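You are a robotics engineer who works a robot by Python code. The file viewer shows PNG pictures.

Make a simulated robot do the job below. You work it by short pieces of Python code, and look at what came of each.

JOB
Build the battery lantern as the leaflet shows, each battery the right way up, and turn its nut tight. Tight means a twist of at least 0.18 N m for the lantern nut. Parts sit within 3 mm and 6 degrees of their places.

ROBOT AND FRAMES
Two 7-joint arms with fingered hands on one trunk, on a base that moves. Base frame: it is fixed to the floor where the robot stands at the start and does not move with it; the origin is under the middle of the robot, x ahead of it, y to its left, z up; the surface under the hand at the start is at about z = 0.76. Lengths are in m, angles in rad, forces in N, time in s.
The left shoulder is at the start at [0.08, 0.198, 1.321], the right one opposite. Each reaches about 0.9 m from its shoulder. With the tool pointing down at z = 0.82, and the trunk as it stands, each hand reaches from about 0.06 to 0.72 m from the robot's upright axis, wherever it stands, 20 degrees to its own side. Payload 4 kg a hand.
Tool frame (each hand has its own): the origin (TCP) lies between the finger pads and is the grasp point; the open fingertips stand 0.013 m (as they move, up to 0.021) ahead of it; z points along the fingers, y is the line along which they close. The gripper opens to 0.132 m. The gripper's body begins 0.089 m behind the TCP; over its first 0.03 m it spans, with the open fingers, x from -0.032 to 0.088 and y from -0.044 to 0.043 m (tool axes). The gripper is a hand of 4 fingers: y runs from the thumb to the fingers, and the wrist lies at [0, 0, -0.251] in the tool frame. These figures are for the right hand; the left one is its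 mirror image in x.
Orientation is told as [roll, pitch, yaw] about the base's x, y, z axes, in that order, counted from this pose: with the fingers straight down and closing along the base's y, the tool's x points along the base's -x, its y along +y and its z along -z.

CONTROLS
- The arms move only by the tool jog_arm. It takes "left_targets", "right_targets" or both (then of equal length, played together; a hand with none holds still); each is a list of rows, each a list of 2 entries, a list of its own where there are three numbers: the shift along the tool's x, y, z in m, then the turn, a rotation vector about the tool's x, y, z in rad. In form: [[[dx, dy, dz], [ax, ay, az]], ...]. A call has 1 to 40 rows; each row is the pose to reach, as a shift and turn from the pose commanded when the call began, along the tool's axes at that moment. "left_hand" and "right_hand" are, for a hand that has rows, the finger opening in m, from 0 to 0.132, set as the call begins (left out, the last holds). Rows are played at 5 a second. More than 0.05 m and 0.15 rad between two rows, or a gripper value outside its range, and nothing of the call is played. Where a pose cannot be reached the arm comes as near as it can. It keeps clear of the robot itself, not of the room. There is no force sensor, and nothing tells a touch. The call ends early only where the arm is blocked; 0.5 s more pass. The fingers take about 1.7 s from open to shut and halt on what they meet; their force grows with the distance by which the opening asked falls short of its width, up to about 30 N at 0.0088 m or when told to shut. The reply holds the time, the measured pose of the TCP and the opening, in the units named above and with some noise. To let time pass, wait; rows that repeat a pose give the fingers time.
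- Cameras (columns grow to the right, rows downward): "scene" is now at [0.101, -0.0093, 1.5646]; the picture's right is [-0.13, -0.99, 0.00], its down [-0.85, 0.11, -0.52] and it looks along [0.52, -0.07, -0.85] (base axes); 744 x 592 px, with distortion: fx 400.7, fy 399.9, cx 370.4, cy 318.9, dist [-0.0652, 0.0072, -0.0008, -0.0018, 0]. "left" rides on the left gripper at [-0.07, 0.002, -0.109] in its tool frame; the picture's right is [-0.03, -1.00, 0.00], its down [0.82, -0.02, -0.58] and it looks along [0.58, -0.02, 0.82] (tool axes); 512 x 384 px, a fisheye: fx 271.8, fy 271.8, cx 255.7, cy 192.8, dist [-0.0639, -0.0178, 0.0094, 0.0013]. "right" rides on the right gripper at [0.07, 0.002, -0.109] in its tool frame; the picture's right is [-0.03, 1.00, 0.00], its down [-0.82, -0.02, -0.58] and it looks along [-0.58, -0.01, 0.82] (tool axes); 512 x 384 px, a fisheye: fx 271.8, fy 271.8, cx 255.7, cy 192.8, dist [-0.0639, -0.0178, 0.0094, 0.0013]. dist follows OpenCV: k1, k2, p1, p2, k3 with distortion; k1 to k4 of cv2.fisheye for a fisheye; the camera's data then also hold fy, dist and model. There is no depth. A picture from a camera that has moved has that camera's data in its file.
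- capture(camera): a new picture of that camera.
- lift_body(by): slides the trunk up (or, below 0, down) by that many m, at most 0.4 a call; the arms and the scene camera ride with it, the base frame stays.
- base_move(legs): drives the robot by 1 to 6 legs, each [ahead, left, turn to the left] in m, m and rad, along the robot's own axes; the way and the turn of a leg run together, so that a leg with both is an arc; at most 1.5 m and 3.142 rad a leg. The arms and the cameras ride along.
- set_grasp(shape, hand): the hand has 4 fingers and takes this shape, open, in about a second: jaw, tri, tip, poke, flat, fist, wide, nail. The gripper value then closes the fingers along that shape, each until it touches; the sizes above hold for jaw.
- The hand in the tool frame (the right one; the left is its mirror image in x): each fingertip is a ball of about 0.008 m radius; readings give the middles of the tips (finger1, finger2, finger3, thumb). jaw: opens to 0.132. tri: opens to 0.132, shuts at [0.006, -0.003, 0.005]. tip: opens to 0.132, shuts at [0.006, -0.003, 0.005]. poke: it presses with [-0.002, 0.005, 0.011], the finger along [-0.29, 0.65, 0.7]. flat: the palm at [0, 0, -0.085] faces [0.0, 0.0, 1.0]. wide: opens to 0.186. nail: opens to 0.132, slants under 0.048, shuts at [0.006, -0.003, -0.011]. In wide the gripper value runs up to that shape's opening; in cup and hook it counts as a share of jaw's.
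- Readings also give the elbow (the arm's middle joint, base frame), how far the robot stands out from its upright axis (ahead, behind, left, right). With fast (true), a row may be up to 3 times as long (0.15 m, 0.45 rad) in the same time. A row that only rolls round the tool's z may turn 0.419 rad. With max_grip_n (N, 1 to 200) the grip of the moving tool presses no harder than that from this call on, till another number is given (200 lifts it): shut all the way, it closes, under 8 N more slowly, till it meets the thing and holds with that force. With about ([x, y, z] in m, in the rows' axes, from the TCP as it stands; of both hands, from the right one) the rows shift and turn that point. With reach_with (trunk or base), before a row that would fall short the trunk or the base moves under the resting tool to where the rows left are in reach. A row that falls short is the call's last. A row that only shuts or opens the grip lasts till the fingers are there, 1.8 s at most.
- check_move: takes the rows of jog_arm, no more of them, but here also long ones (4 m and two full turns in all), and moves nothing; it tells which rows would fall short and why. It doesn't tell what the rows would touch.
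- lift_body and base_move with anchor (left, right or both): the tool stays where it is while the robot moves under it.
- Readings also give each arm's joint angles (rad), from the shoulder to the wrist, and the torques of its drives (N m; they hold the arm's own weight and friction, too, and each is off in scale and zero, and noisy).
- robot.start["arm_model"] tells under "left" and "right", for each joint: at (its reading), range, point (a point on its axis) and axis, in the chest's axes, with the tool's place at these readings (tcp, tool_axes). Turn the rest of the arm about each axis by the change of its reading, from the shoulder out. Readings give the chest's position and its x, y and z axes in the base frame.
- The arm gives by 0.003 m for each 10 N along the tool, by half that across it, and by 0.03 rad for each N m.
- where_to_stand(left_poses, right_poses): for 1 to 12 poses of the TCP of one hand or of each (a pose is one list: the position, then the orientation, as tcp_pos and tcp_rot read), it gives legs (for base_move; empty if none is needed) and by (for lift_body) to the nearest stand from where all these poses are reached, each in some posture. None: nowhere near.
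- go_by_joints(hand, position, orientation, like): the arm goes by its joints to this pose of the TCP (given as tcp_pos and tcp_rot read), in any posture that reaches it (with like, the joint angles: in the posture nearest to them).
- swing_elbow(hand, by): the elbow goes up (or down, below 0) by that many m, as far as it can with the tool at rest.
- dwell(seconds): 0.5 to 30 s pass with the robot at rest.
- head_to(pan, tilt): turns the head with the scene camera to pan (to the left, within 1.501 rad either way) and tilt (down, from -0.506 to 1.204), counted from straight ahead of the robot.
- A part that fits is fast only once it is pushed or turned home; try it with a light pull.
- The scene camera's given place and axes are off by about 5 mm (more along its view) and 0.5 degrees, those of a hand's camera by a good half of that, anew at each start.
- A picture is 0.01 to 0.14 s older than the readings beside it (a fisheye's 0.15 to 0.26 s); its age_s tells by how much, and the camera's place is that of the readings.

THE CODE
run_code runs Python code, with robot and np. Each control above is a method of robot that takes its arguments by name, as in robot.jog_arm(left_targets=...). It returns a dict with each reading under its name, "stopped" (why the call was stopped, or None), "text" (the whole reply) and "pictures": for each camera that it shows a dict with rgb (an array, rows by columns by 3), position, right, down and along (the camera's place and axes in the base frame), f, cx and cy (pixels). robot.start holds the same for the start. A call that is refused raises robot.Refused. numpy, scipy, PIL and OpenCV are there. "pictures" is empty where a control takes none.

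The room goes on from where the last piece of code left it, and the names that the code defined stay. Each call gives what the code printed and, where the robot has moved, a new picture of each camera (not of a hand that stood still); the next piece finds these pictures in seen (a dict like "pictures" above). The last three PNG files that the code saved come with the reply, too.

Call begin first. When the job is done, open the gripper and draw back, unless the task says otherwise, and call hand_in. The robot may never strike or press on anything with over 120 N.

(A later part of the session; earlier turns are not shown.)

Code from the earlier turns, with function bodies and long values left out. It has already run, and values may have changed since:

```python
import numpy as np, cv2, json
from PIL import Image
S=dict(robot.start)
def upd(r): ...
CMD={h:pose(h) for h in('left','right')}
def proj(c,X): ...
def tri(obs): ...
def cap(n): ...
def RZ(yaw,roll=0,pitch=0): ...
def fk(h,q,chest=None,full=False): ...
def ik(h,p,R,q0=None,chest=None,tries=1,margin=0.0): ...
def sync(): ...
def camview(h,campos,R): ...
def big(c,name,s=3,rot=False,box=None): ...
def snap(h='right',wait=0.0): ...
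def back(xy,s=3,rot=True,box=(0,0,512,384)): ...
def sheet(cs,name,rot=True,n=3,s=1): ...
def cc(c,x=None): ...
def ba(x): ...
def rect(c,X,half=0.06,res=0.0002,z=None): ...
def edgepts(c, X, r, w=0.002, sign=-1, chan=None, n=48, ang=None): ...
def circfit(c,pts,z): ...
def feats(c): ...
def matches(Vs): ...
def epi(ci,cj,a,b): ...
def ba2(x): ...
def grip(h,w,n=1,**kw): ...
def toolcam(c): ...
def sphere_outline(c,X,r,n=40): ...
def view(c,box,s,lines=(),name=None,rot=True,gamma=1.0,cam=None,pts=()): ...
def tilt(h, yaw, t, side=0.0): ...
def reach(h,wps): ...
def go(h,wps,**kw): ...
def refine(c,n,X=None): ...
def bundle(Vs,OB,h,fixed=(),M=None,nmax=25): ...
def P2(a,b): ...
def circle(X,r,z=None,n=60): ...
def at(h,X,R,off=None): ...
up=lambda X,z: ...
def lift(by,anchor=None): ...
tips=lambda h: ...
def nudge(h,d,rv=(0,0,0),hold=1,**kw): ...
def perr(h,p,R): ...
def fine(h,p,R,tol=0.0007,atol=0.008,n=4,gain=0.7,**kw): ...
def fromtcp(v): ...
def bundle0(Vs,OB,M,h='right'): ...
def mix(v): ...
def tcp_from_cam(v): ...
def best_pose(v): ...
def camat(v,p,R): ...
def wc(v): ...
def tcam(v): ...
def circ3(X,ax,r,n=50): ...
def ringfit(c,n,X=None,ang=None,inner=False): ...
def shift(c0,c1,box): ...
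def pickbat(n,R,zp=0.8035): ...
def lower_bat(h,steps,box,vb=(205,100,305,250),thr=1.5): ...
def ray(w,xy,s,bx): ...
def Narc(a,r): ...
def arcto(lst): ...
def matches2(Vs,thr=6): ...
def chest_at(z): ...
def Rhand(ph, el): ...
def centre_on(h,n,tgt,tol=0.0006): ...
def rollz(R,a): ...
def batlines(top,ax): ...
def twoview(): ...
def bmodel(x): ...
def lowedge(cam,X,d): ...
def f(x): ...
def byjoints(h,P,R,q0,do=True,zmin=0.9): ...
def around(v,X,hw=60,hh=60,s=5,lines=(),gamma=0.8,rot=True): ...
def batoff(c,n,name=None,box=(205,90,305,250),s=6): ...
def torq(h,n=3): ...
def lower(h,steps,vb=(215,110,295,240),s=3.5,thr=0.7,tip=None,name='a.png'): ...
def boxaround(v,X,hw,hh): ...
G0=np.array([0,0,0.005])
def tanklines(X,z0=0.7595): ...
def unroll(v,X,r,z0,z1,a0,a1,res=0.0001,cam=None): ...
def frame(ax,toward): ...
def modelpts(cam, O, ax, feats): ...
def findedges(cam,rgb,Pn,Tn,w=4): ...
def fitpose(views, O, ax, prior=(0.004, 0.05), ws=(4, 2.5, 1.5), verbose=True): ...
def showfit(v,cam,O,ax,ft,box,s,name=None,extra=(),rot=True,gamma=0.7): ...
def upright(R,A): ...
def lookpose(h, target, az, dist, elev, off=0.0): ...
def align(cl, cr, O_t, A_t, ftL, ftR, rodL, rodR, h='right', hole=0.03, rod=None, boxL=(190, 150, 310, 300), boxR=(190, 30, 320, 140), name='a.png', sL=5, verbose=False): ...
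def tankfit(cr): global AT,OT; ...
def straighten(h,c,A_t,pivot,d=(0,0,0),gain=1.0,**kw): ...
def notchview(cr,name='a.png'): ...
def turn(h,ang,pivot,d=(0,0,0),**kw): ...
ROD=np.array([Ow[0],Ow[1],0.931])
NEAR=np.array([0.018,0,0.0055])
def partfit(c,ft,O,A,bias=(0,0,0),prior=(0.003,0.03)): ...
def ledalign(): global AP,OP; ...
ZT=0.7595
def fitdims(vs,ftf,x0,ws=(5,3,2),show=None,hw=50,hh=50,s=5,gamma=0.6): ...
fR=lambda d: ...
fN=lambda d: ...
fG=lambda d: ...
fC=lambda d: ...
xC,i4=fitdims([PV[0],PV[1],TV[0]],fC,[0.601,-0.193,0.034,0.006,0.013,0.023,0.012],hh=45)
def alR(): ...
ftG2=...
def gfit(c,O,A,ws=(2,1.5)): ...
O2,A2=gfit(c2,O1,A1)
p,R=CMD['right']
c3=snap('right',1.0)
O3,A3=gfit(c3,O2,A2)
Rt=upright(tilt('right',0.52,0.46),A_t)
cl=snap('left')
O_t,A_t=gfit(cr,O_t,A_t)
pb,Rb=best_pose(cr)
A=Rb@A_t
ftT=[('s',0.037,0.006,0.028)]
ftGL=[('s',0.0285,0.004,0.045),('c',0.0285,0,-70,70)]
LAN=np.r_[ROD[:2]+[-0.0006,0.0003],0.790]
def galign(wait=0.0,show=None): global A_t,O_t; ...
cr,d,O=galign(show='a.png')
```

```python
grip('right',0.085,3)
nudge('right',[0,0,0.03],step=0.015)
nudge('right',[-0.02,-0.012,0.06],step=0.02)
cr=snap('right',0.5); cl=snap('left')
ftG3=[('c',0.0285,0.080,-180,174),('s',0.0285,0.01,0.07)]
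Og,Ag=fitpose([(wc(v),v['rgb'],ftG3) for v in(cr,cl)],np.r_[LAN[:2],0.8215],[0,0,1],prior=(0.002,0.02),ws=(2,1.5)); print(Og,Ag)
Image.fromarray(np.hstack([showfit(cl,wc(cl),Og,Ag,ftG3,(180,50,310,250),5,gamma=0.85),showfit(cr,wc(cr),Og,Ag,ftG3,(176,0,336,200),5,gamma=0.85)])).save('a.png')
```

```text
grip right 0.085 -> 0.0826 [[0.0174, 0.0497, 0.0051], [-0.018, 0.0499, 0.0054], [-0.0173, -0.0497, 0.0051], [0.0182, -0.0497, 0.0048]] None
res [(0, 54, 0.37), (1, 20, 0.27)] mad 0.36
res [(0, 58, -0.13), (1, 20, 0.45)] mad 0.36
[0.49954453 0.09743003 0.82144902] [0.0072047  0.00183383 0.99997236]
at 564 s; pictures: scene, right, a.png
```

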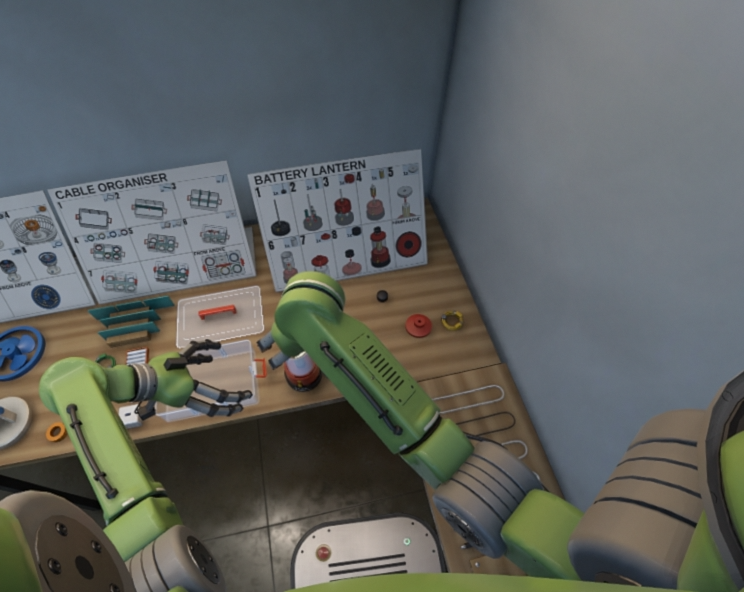

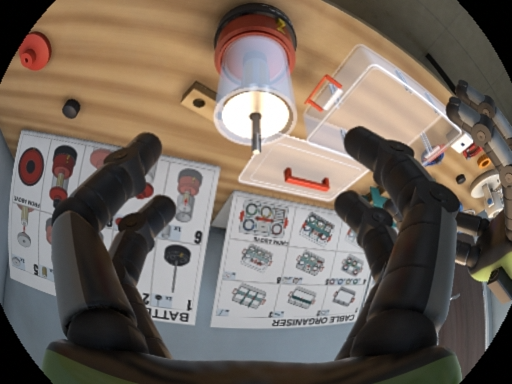

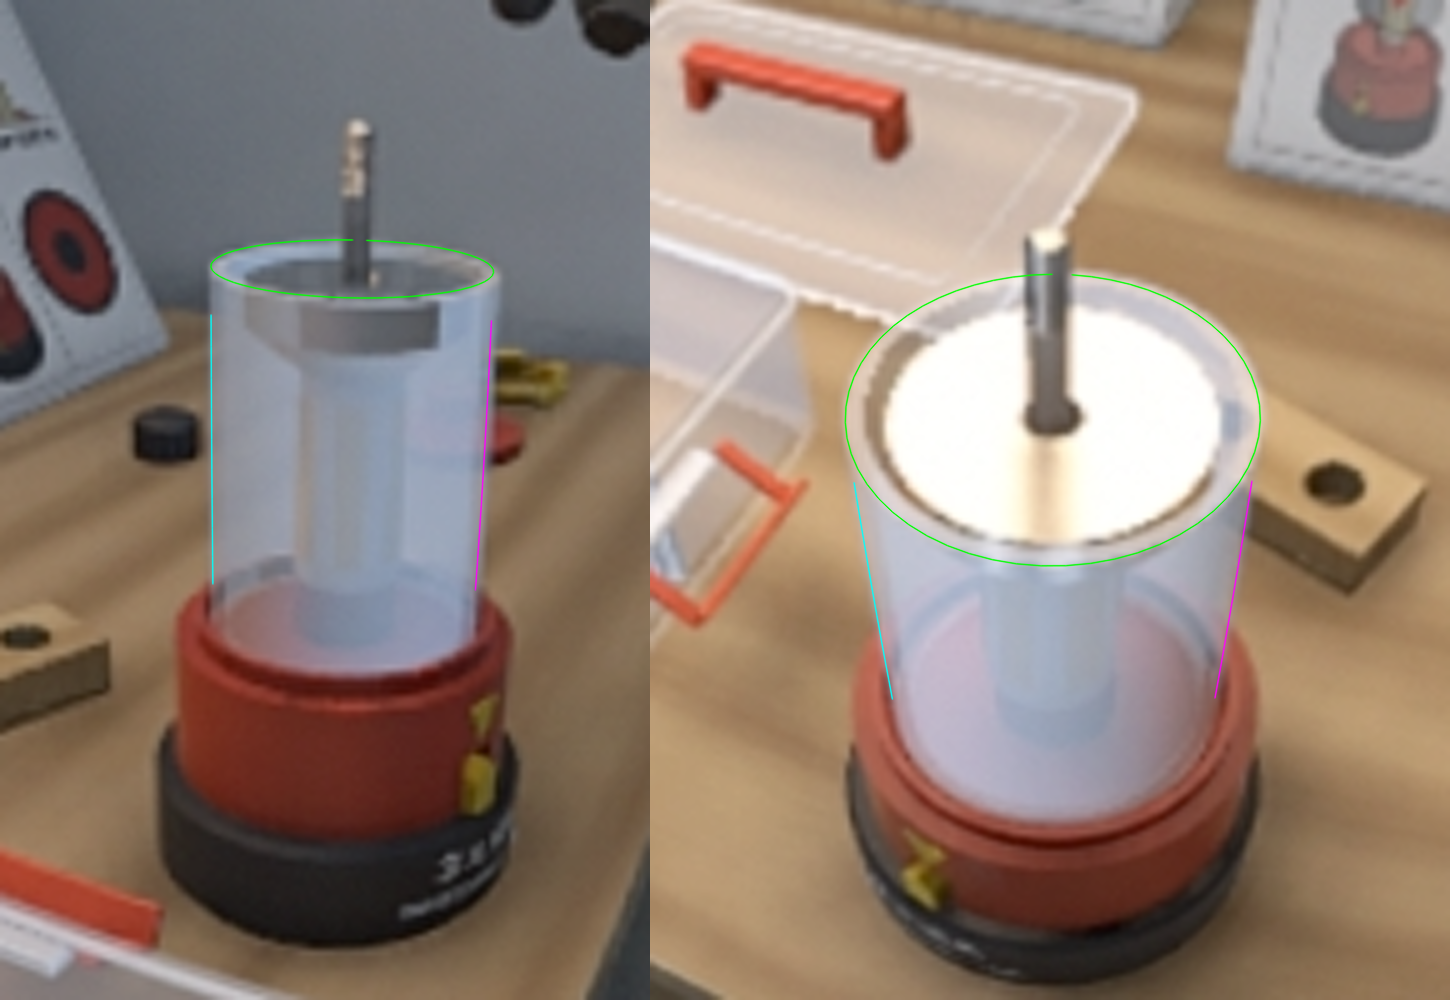

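```python
Rv=tilt('right',0.3,0.0)
XC=np.array([xC[0],xC[1],ZT+0.022])
go('right',[at('right',[0.52,0.02,0.99],tilt('right',0.45,0.3),G0),at('right',XC+[0,0,0.12],Rv,G0)])
r=upd(robot.set_grasp(shape='tri',hand='right')); print(r['stopped'],S['right_width'],S['right_fingertips'])
ims=[]
for w in (0.05,0.036,0.026,0.02):
    grip('right',w,6,max_grip_n=200); ims.append(view(snap('right',0.5),(106,80,406,380),1.3))
Image.fromarray(np.hstack(ims)).save('a.png')
```

```text
right pos [ 0.6007 -0.1917  0.9054] rot [0.006 0.003 0.3  ] w 0.0826 q [-0.009, 0.26, 0.901, 0.468, 0.663, -1.995, -1.203] t 566.9
   err mm [ 0.9 -1.  -1.1] ang 0.007
None 0.1287 [[0.0177, 0.0726, 0.0043], [-0.0183, 0.0745, 0.005], [-0.0171, -0.0734, 0.0042], [0.0182, -0.0741, 0.0045]]
grip right 0.05 -> 0.0503 [[0.0178, 0.0325, 0.0044], [-0.0184, 0.0327, 0.0051], [-0.0172, -0.0325, 0.005], [0.0183, -0.0332, 0.0043]] None
grip right 0.036 -> 0.0354 [[0.0181, 0.0264, 0.0045], [-0.0179, 0.0266, 0.0059], [-0.017, -0.0262, 0.0053], [0.0179, -0.0269, 0.005]] None
grip right 0.026 -> 0.0255 [[0.0188, 0.0203, 0.0046], [-0.0184, 0.0201, 0.0048], [-0.0186, -0.0201, 0.0048], [0.0187, -0.0206, 0.0053]] None
grip right 0.02 -> 0.0184 [[0.0176, 0.0181, 0.0052], [-0.0179, 0.0181, 0.0054], [-0.0182, -0.0177, 0.0053], [0.0186, -0.0185, 0.0063]] None
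at 578 s; pictures: scene, right, a.png
```

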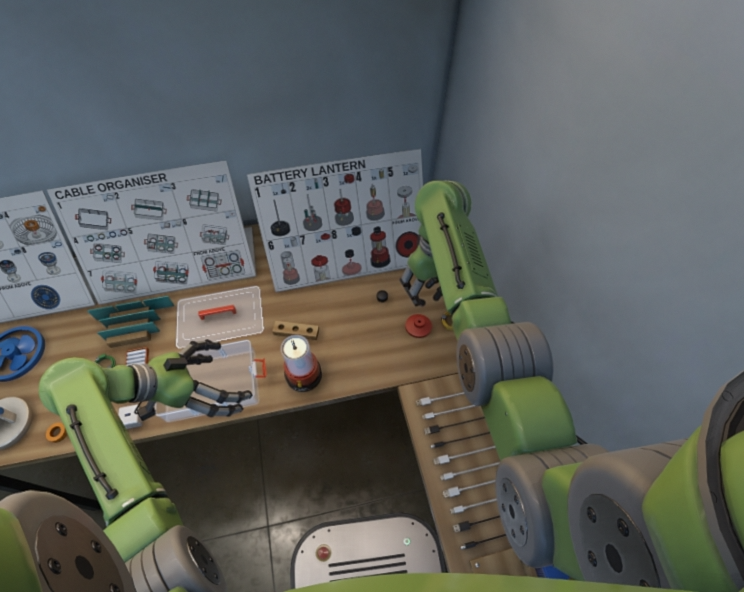

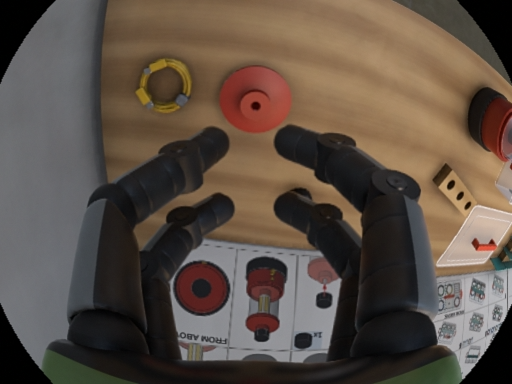

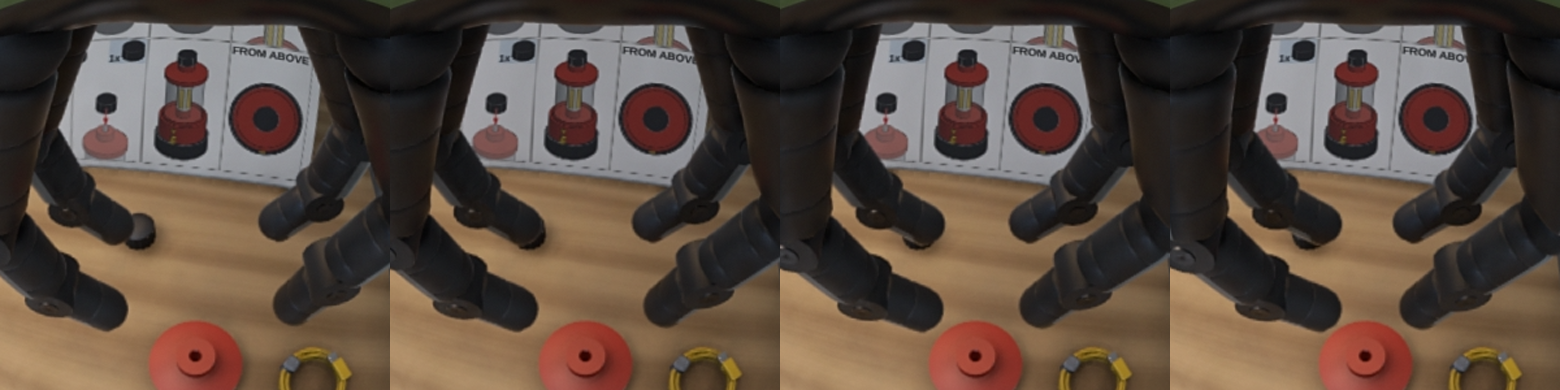

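```python
r=upd(robot.set_grasp(shape='jaw',hand='right'))
grip('right',0.05,4)
Rv=tilt('right',0.3,0.0)
fine('right',*at('right',XC+[0,0,0.03],Rv,NEAR),step=0.02)
c=snap('right',0.5); pb,Rb=best_pose(c)
ftC=[('c',0.0324,0.0076,-180,174),('c',0.0324,0,-50,50),('c',0.0129,0.0258,-180,174),('c',0.0129,0.015,-60,60)]
O_,A_=fitpose([(wc(c),c['rgb'],ftC)],np.r_[xC[:2],ZT],[0,0,1],prior=((0.003,0.003,0.0005),0.003),ws=(3,2,1.5))
print(O_,A_,Rb.T@(O_-pb), pb+Rb@NEAR)
Image.fromarray(np.hstack([showfit(c,wc(c),O_,A_,ftC,(176,40,336,200),5),view(c,(176,40,336,200),5,gamma=0.7)])).save('a.png')
```

```text
grip right 0.05 -> 0.0504 [[0.0177, 0.0329, 0.0049], [-0.0184, 0.0333, 0.0049], [-0.018, -0.0326, 0.005], [0.0177, -0.0324, 0.005]] None
right fine err [-0.1 -0.5 -1.3] [ 2.  1. -1.] q [-0.021, 0.511, 0.485, 0.375, 0.492, -1.637, -1.358] n 3
res [(0, 59, 0.2), (1, 16, -0.8), (2, 57, -0.11), (3, 18, -0.21)] mad 0.2
[ 0.59881006 -0.19112276  0.76007916] [-0.00137671 -0.00108872  0.99999846] [0.01859241 0.00018421 0.05625579] [ 0.59941392 -0.1911805   0.81083512]
at 585 s; pictures: scene, right, a.png
```

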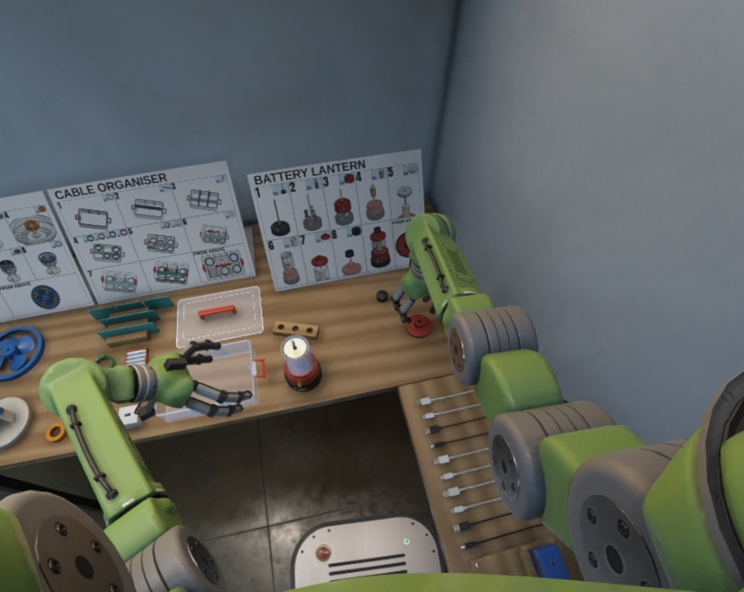

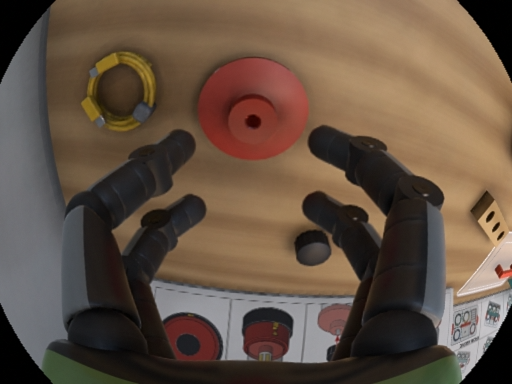

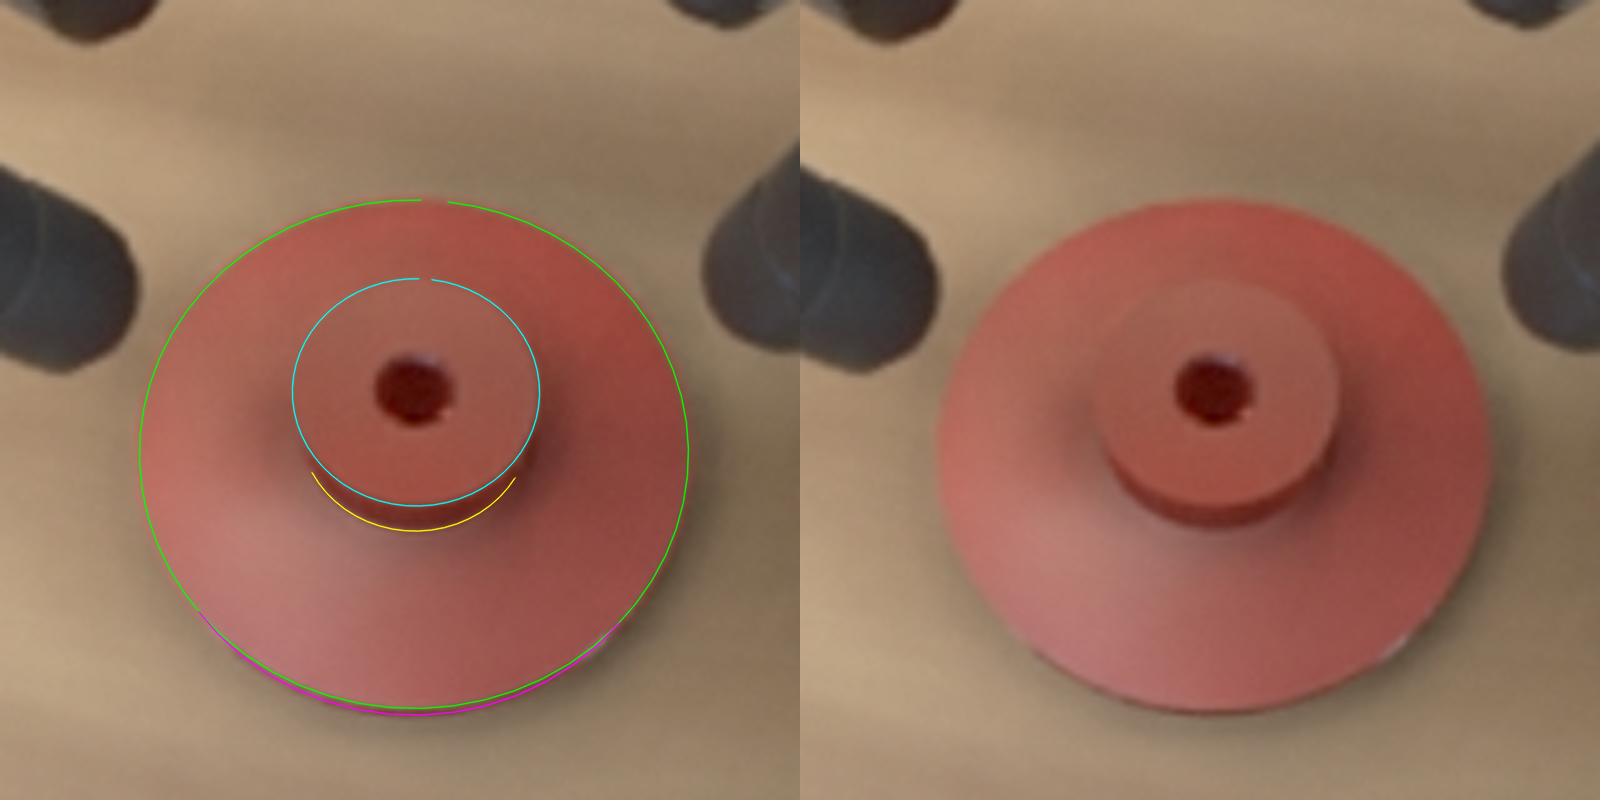

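```python
e=O_+[0,0,0.0215]-(pb+Rb@NEAR); print(e)
nudge('right',e,step=0.008,hand=0.040)
ftC=[('c',0.0325,0.0076,-180,174),('c',0.0129,0.0258,-180,174),('c',0.0129,0.015,-60,60)]
for it in range(4):
    c=snap('right',0.5); pb,Rb=best_pose(c)
    O_t,A_t=fitpose([(tcam(c),c['rgb'],ftC)],Rb.T@(O_-pb),Rb.T@[0,0,1.],prior=((0.002,0.002,0.001),0.004),ws=(3,2,1.5))
    e=O_t+A_t*0.0215-NEAR; print(O_t.round(4),A_t.round(3),e.round(4),(pb+Rb@NEAR).round(4))
    if np.linalg.norm(e[:2])<0.0005 and abs(e[2])<0.0008: break
    if it<3: nudge('right',Rb@e*0.8)
showfit(c,tcam(c),O_t,A_t,ftC,(166,50,346,210),5,'a.png')
```

```text
[-6.03859012e-04  5.77410363e-05 -2.92559536e-02]
res [(0, 52, 0.1), (1, 59, -0.09), (2, 20, -0.22)] mad 0.14
[ 0.0177 -0.0006  0.0282] [-0.001  0.002 -1.   ] [-0.0003 -0.0006  0.0012] [ 0.5986 -0.1906  0.7829]
res [(0, 51, 0.1), (1, 59, -0.08), (2, 20, -0.24)] mad 0.12
[0.0177 0.0001 0.0272] [ 0.     0.001 -1.   ] [-0.0003  0.0001  0.0002] [ 0.5992 -0.1907  0.7816]
at 589 s; pictures: scene, right, a.png
```

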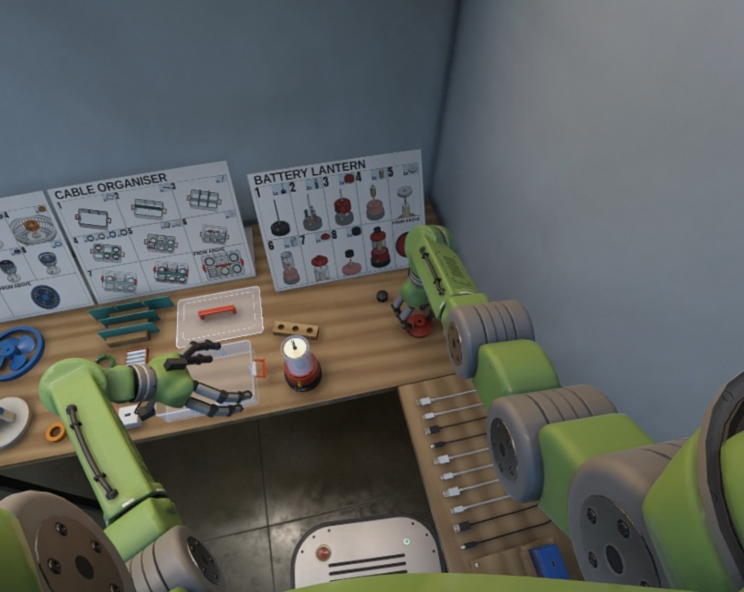

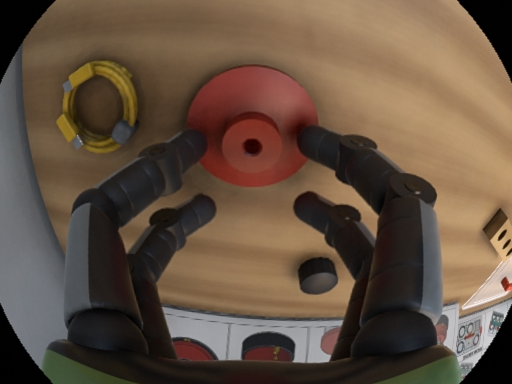

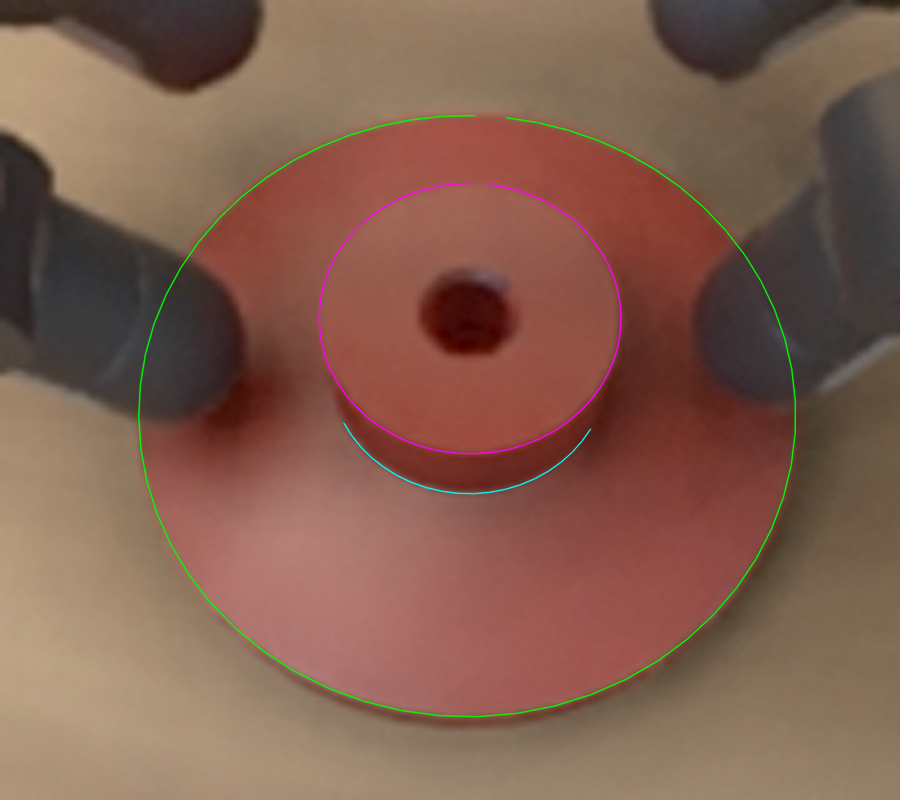

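```python
grip('right',0.0,3,max_grip_n=9)
def cfit(c,O,A):
    O_,A_=fitpose([(tcam(c),c['rgb'],ftC)],O,A,prior=(0.002,0.03),ws=(3,2,1.5)); print('in hand',O_.round(4),A_.round(3),'boss',(O_+A_*0.0215).round(4)); return O_,A_
c1=snap('right',0.5); O1,A1=cfit(c1,O_t,A_t)
nudge('right',[0,0,0.016],step=0.008)
c2=snap('right',0.5); O2,A2=cfit(c2,O1,A1)
c3=snap('right',2.0); O3,A3=cfit(c3,O2,A2)
Image.fromarray(np.hstack([showfit(v,tcam(v),o,a,ftC,(176,50,336,230),3.3,gamma=0.7) for v,o,a in ((c1,O1,A1),(c2,O2,A2),(c3,O3,A3))])).save('a.png')
```

```text
grip right 0.0 -> 0.0158 [[0.0179, 0.021, 0.0047], [-0.0173, 0.0064, 0.0058], [-0.018, -0.0069, 0.0064], [0.0178, -0.0197, 0.0055]] None
res [(0, 52, 0.03), (1, 54, -0.0), (2, 20, -0.2)] mad 0.11
in hand [0.018  0.0004 0.0275] [-0.     0.002 -1.   ] boss [0.018  0.0005 0.006 ]
res [(0, 51, 0.08), (1, 54, -0.05), (2, 20, -0.2)] mad 0.14
in hand [0.018  0.0002 0.0271] [-0.001 -0.006 -1.   ] boss [0.018  0.0001 0.0056]
res [(0, 51, 0.06), (1, 54, -0.04), (2, 20, -0.24)] mad 0.14
in hand [0.018  0.0002 0.0271] [-0.    -0.003 -1.   ] boss [0.018  0.0002 0.0056]
at 594 s; pictures: scene, right, a.png
```

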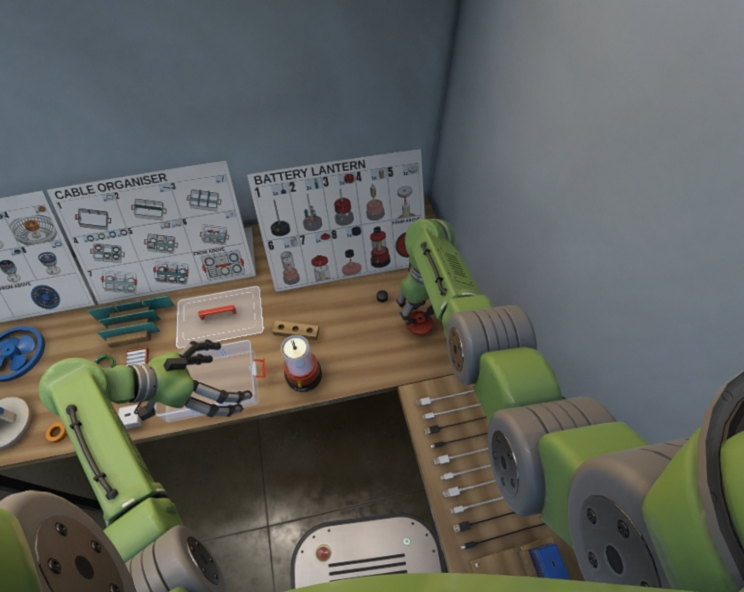

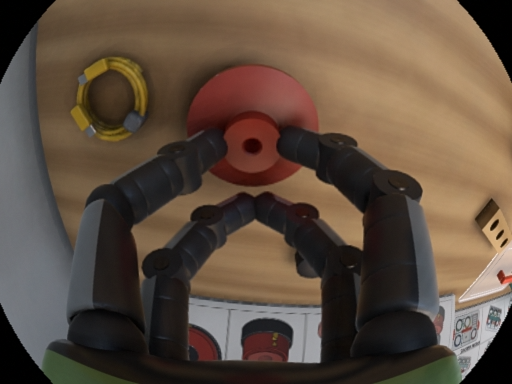

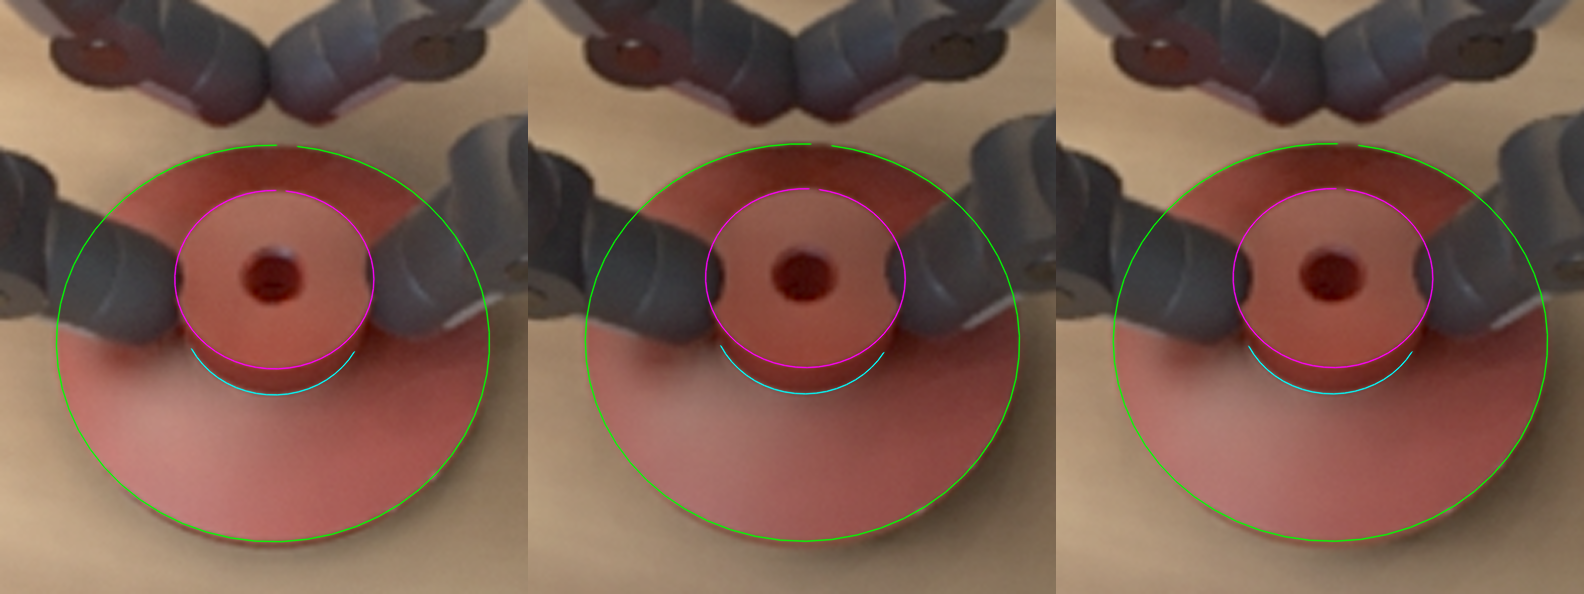

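```python
O_t,A_t=O3,A3
p,R=CMD['right']
Rt=upright(tilt('right',0.52,0.0),A_t)
go('right',[(np.r_[p[:2]+[-0.02,0.01],0.93],R),at('right',[0.55,-0.05,0.96],Rt,O_t),at('right',np.r_[LAN[:2],0.96],Rt,O_t)],step=0.025)
fine('right',*at('right',np.r_[LAN[:2],0.941],Rt,O_t),step=0.01,n=2)
cr=snap('right',0.5); cl=snap('left'); O_t,A_t=cfit(cr,O_t,A_t)
pb,Rb=best_pose(cr); O=pb+Rb@O_t; A=Rb@A_t; print(O,A)
ftCL=[('s',0.0325,0.001,0.0065),('c',0.0325,0,-70,70)]
Image.fromarray(np.hstack([showfit(cl,wc(cl),O,A,ftCL,(170,140,320,300),5,extra=[np.array([ROD,ROD-[0,0,0.05]])]),showfit(cr,wc(cr),O,A,ftC,(176,30,336,190),5,extra=[np.array([LAN,LAN+[0,0,0.1]])])])).save('a.png')
```

```text
right pos [0.5145 0.1073 0.9881] rot [-0.001  0.004  0.52 ] w 0.0125 q [-0.613, 0.305, 1.112, 0.33, 0.761, -2.175, -0.716] t 599.3
   err mm [-0.1 -0.2  1. ] ang 0.005
right fine err [ 1.7 -1.3  1.1] [-2. -2.  1.] q [-0.614, 0.302, 1.061, 0.351, 0.721, -2.117, -0.75] n 1
res [(0, 47, 0.01), (1, 54, -0.06), (2, 20, -0.35)] mad 0.15
in hand [0.0181 0.0002 0.0271] [-0.006  0.018 -1.   ] boss [0.018  0.0006 0.0056]
[0.49983909 0.09738934 0.94136345] [-0.00945394  0.02213534  0.99971028]
at 602 s; pictures: scene, right, a.png
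```

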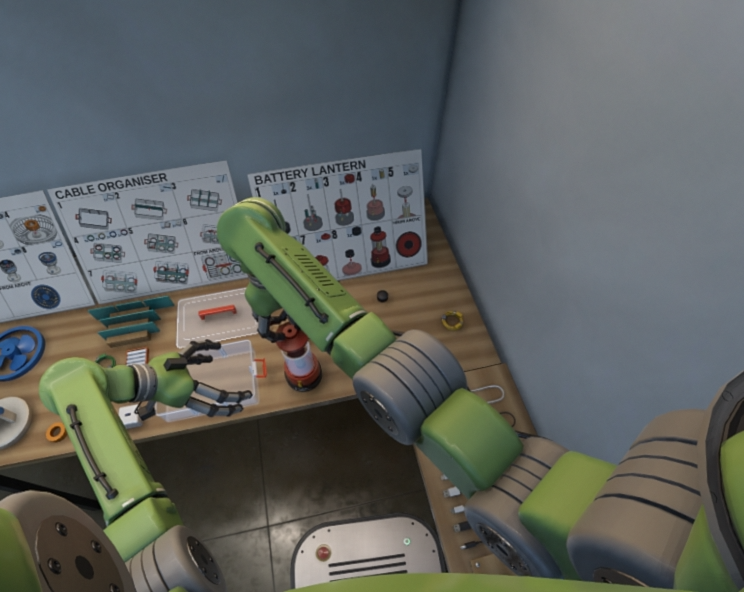

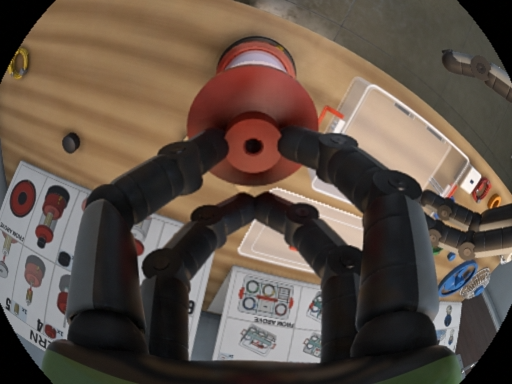

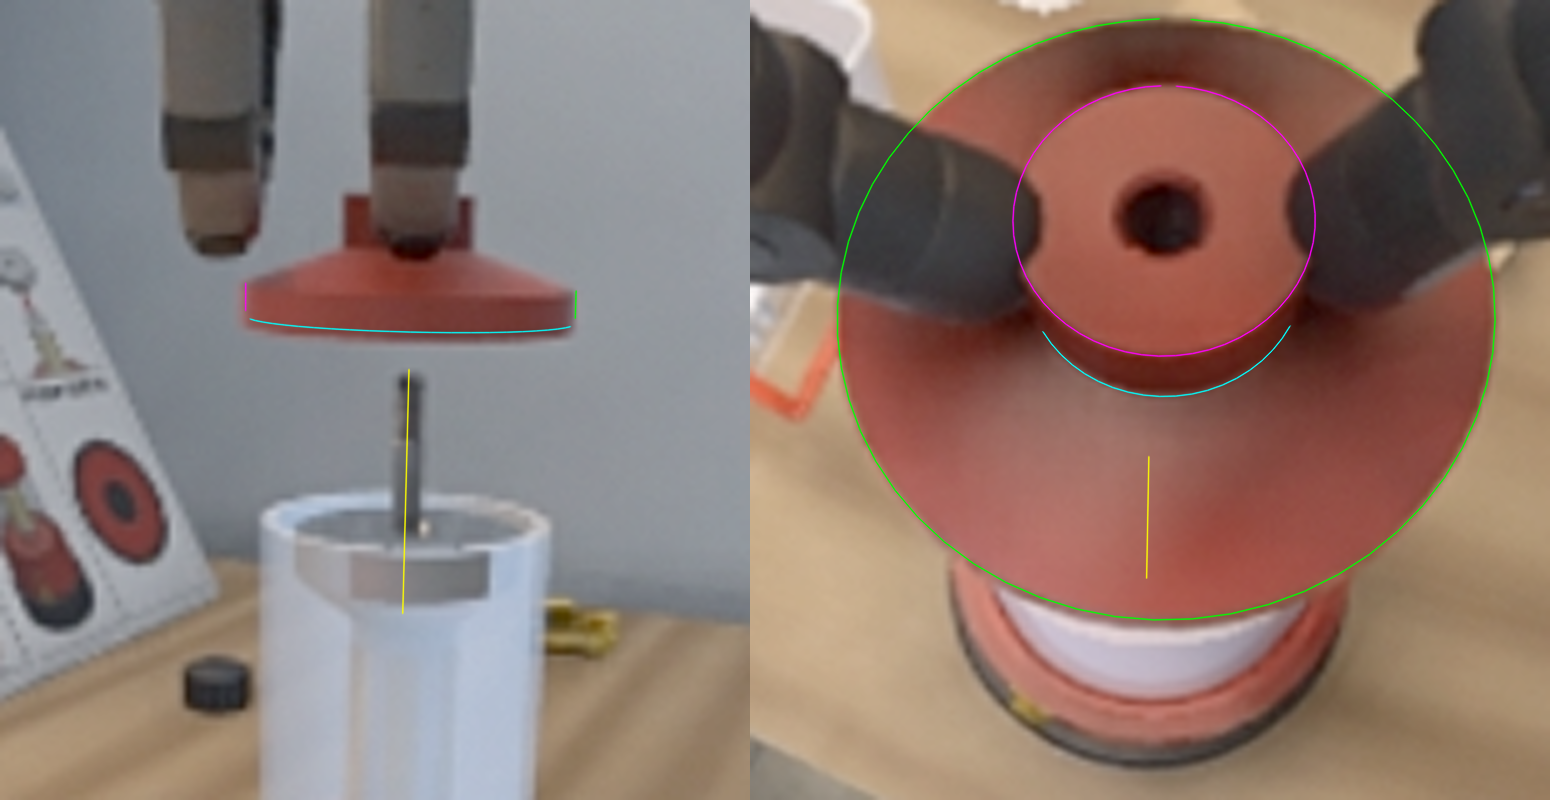

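```python
ftB=[('c',0.040,0.0,-75,75),('c',0.037,0.031,-70,70)]
def calign(show='a.png',wait=0.5):
    global O_t,A_t
    cr=snap('right',wait); cl=snap('left')
    O_t,A_t=fitpose([(tcam(cr),cr['rgb'],ftC)],O_t,A_t,prior=(0.002,0.02),ws=(2.5,1.5),verbose=False)
    pb,Rb=best_pose(cr); O=pb+Rb@O_t; A=Rb@A_t; rows=[];es=[];ims=[]
    for v,ft,fr,O0,box in((cl,ftCL,[('s',0.003,-0.026,min(-0.004,O[2]-0.003-0.931))],np.r_[LAN[:2],0.931],(190,150,300,280)),(cr,None,ftB,LAN,(186,25,326,155))):
        cam=wc(v); a,b,_=frame([0,0,1.],cam['position']-LAN)
        Ot,At=fitpose([(cam,v['rgb'],fr)],O0,[0,0,1],prior=(0.002,0.002),ws=(3,2),verbose=False)
        Op,Ap=(O,A) if ft is None else fitpose([(cam,v['rgb'],ft)],O,A,prior=(0.002,0.02),ws=(3,2),verbose=False)
        e=(Ot-Op-Ap*0.004)@b; rows.append(b[:2]); es.append(e)
        print('  ',v['hand'],'e',round(e*1e3,2),'ref shift',round((Ot-O0)@b*1e3,2),'part shift',round((Op-O)@b*1e3,2),'tilt',round(Ap@b,3),end=';')
        if show:
            Pt,_,id_=modelpts(cam,Ot,At,fr); ex=[Pt[:10],Pt[10:]] if ft else [Pt[id_==0],Pt[id_==1]]
            ims.append(showfit(v,cam,Op,Ap,ft or ftC,box,6,extra=ex,gamma=0.85))
    d=np.linalg.solve(np.array(rows),np.array(es)); print('\n d',(d*1e3).round(2),'O',O.round(4),'A',A.round(3),'A_t',A_t.round(3),'t',S['t'])
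    if show: Image.fromarray(np.hstack(ims)).save(show)
    return cr,d,O
cr,d,O=calign(wait=0)
straighten('right',cr,A_t,O_t,d=[d[0],d[1],-0.004],gain=0.6,step=0.004)
cr,d,O=calign()
```

```text
left e 0.23 ref shift -0.26 part shift -0.22 tilt -0.003;   right e -1.09 ref shift 0.36 part shift 0.0 tilt -0.026;
 d [-0.7   0.87] O [0.4998 0.0974 0.9414] A [-0.01   0.024  1.   ] A_t [-0.006  0.02  -1.   ] t 601.8
   left e 0.47 ref shift -0.38 part shift 0.07 tilt -0.007;   right e 0.23 ref shift 0.3 part shift 0.0 tilt -0.005;
 d [-0.3  -0.43] O [0.4997 0.099  0.9381] A [0.001 0.007 1.   ] A_t [-0.007  0.017 -1.   ] t 603.0
at 603 s; pictures: scene, right, a.png
```

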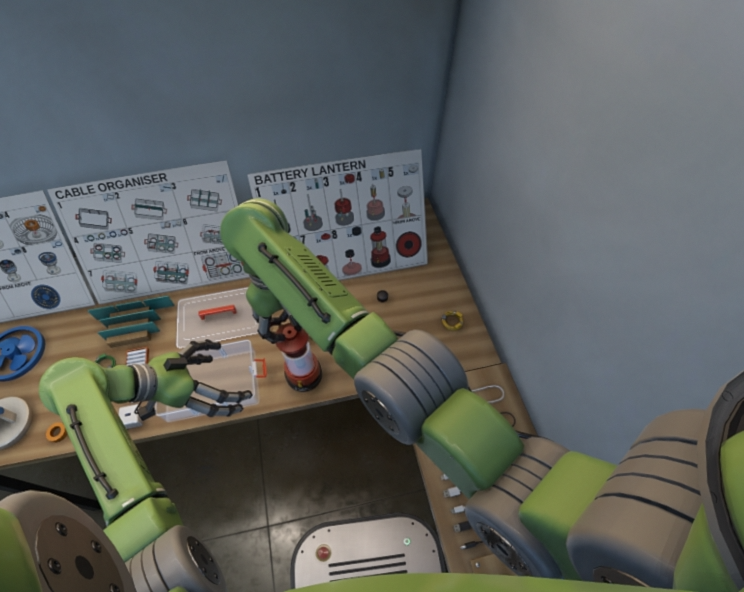

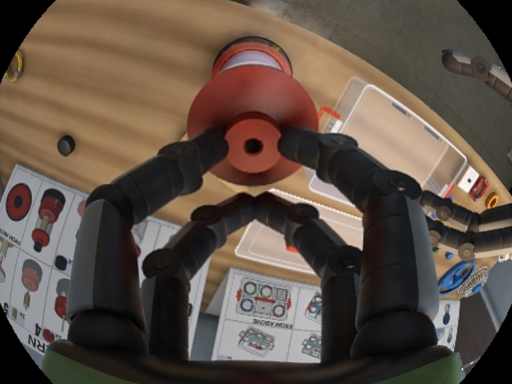

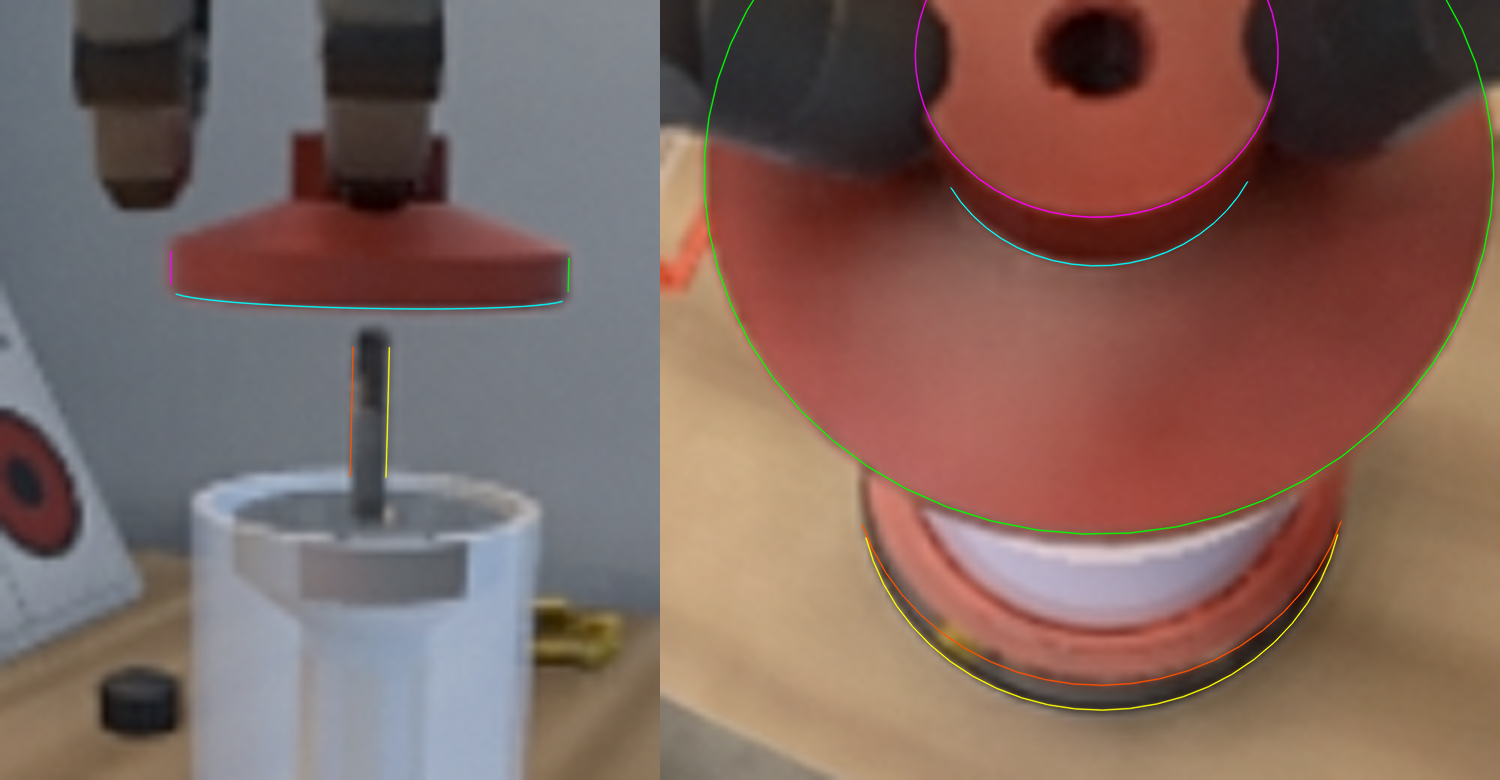

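```python
nudge('right',[0.7*d[0],0.3*d[1],-0.004],step=0.003)
hit=lower('right',[[0,0,-0.002]]*7,vb=(186,30,326,190),s=2.2,tip=O_t,name='b.png')
cr,d,O=calign(wait=0)
```

```text
[0.4995 0.0993 0.9317] dT [-0.03 -0.03 -0.03 -0.04 -0.02 -0.01  0.  ] (array([ 2.1, -0.6,  0.8]), array([-0., -0.,  1.]))
[0.5    0.0993 0.93  ] dT [-0.05 -0.12 -0.04  0.   -0.01  0.03 -0.01] (array([ 2.5, -0.2,  1. ]), array([-0., -0.,  1.]))
[0.4991 0.0998 0.9269] dT [-0.09 -0.12  0.16 -0.06 -0.02  0.02  0.02] (array([0.8, 1.2, 0.9]), array([-0., -0.,  1.]))
[0.4987 0.0994 0.9264] dT [-0.1  -0.16  0.06 -0.01 -0.02 -0.03  0.02] (array([ 0.9, -0. ,  1.5]), array([ 1., -2.,  0.]))
[0.4992 0.0998 0.9233] dT [-0.13 -0.19  0.17  0.12  0.06  0.07  0.  ] (array([1.2, 0.1, 0.3]), array([ 1., -2.,  0.]))
[0.4995 0.0992 0.9221] dT [-0.13 -0.22  0.01 -0.06 -0.04  0.01 -0.02] (array([2. , 0.2, 2.4]), array([ 1., -2.,  0.]))
[0.4991 0.0991 0.9186] dT [-0.19  0.21  0.07 -0.03 -0.11  0.05  0.  ] (array([ 1.3,  0.3, -0. ]), array([-0., -0.,  0.]))
   left e -0.14 ref shift -0.17 part shift 0.41 tilt -0.004;   right e 0.15 ref shift -0.19 part shift 0.0 tilt 0.002;
 d [ 0.19 -0.07] O [0.4991 0.0992 0.9186] A [ 0.004 -0.001  1.   ] A_t [-0.006  0.01  -1.   ] t 611.9
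at 612 s; pictures: scene, right, b.png, a.png
```

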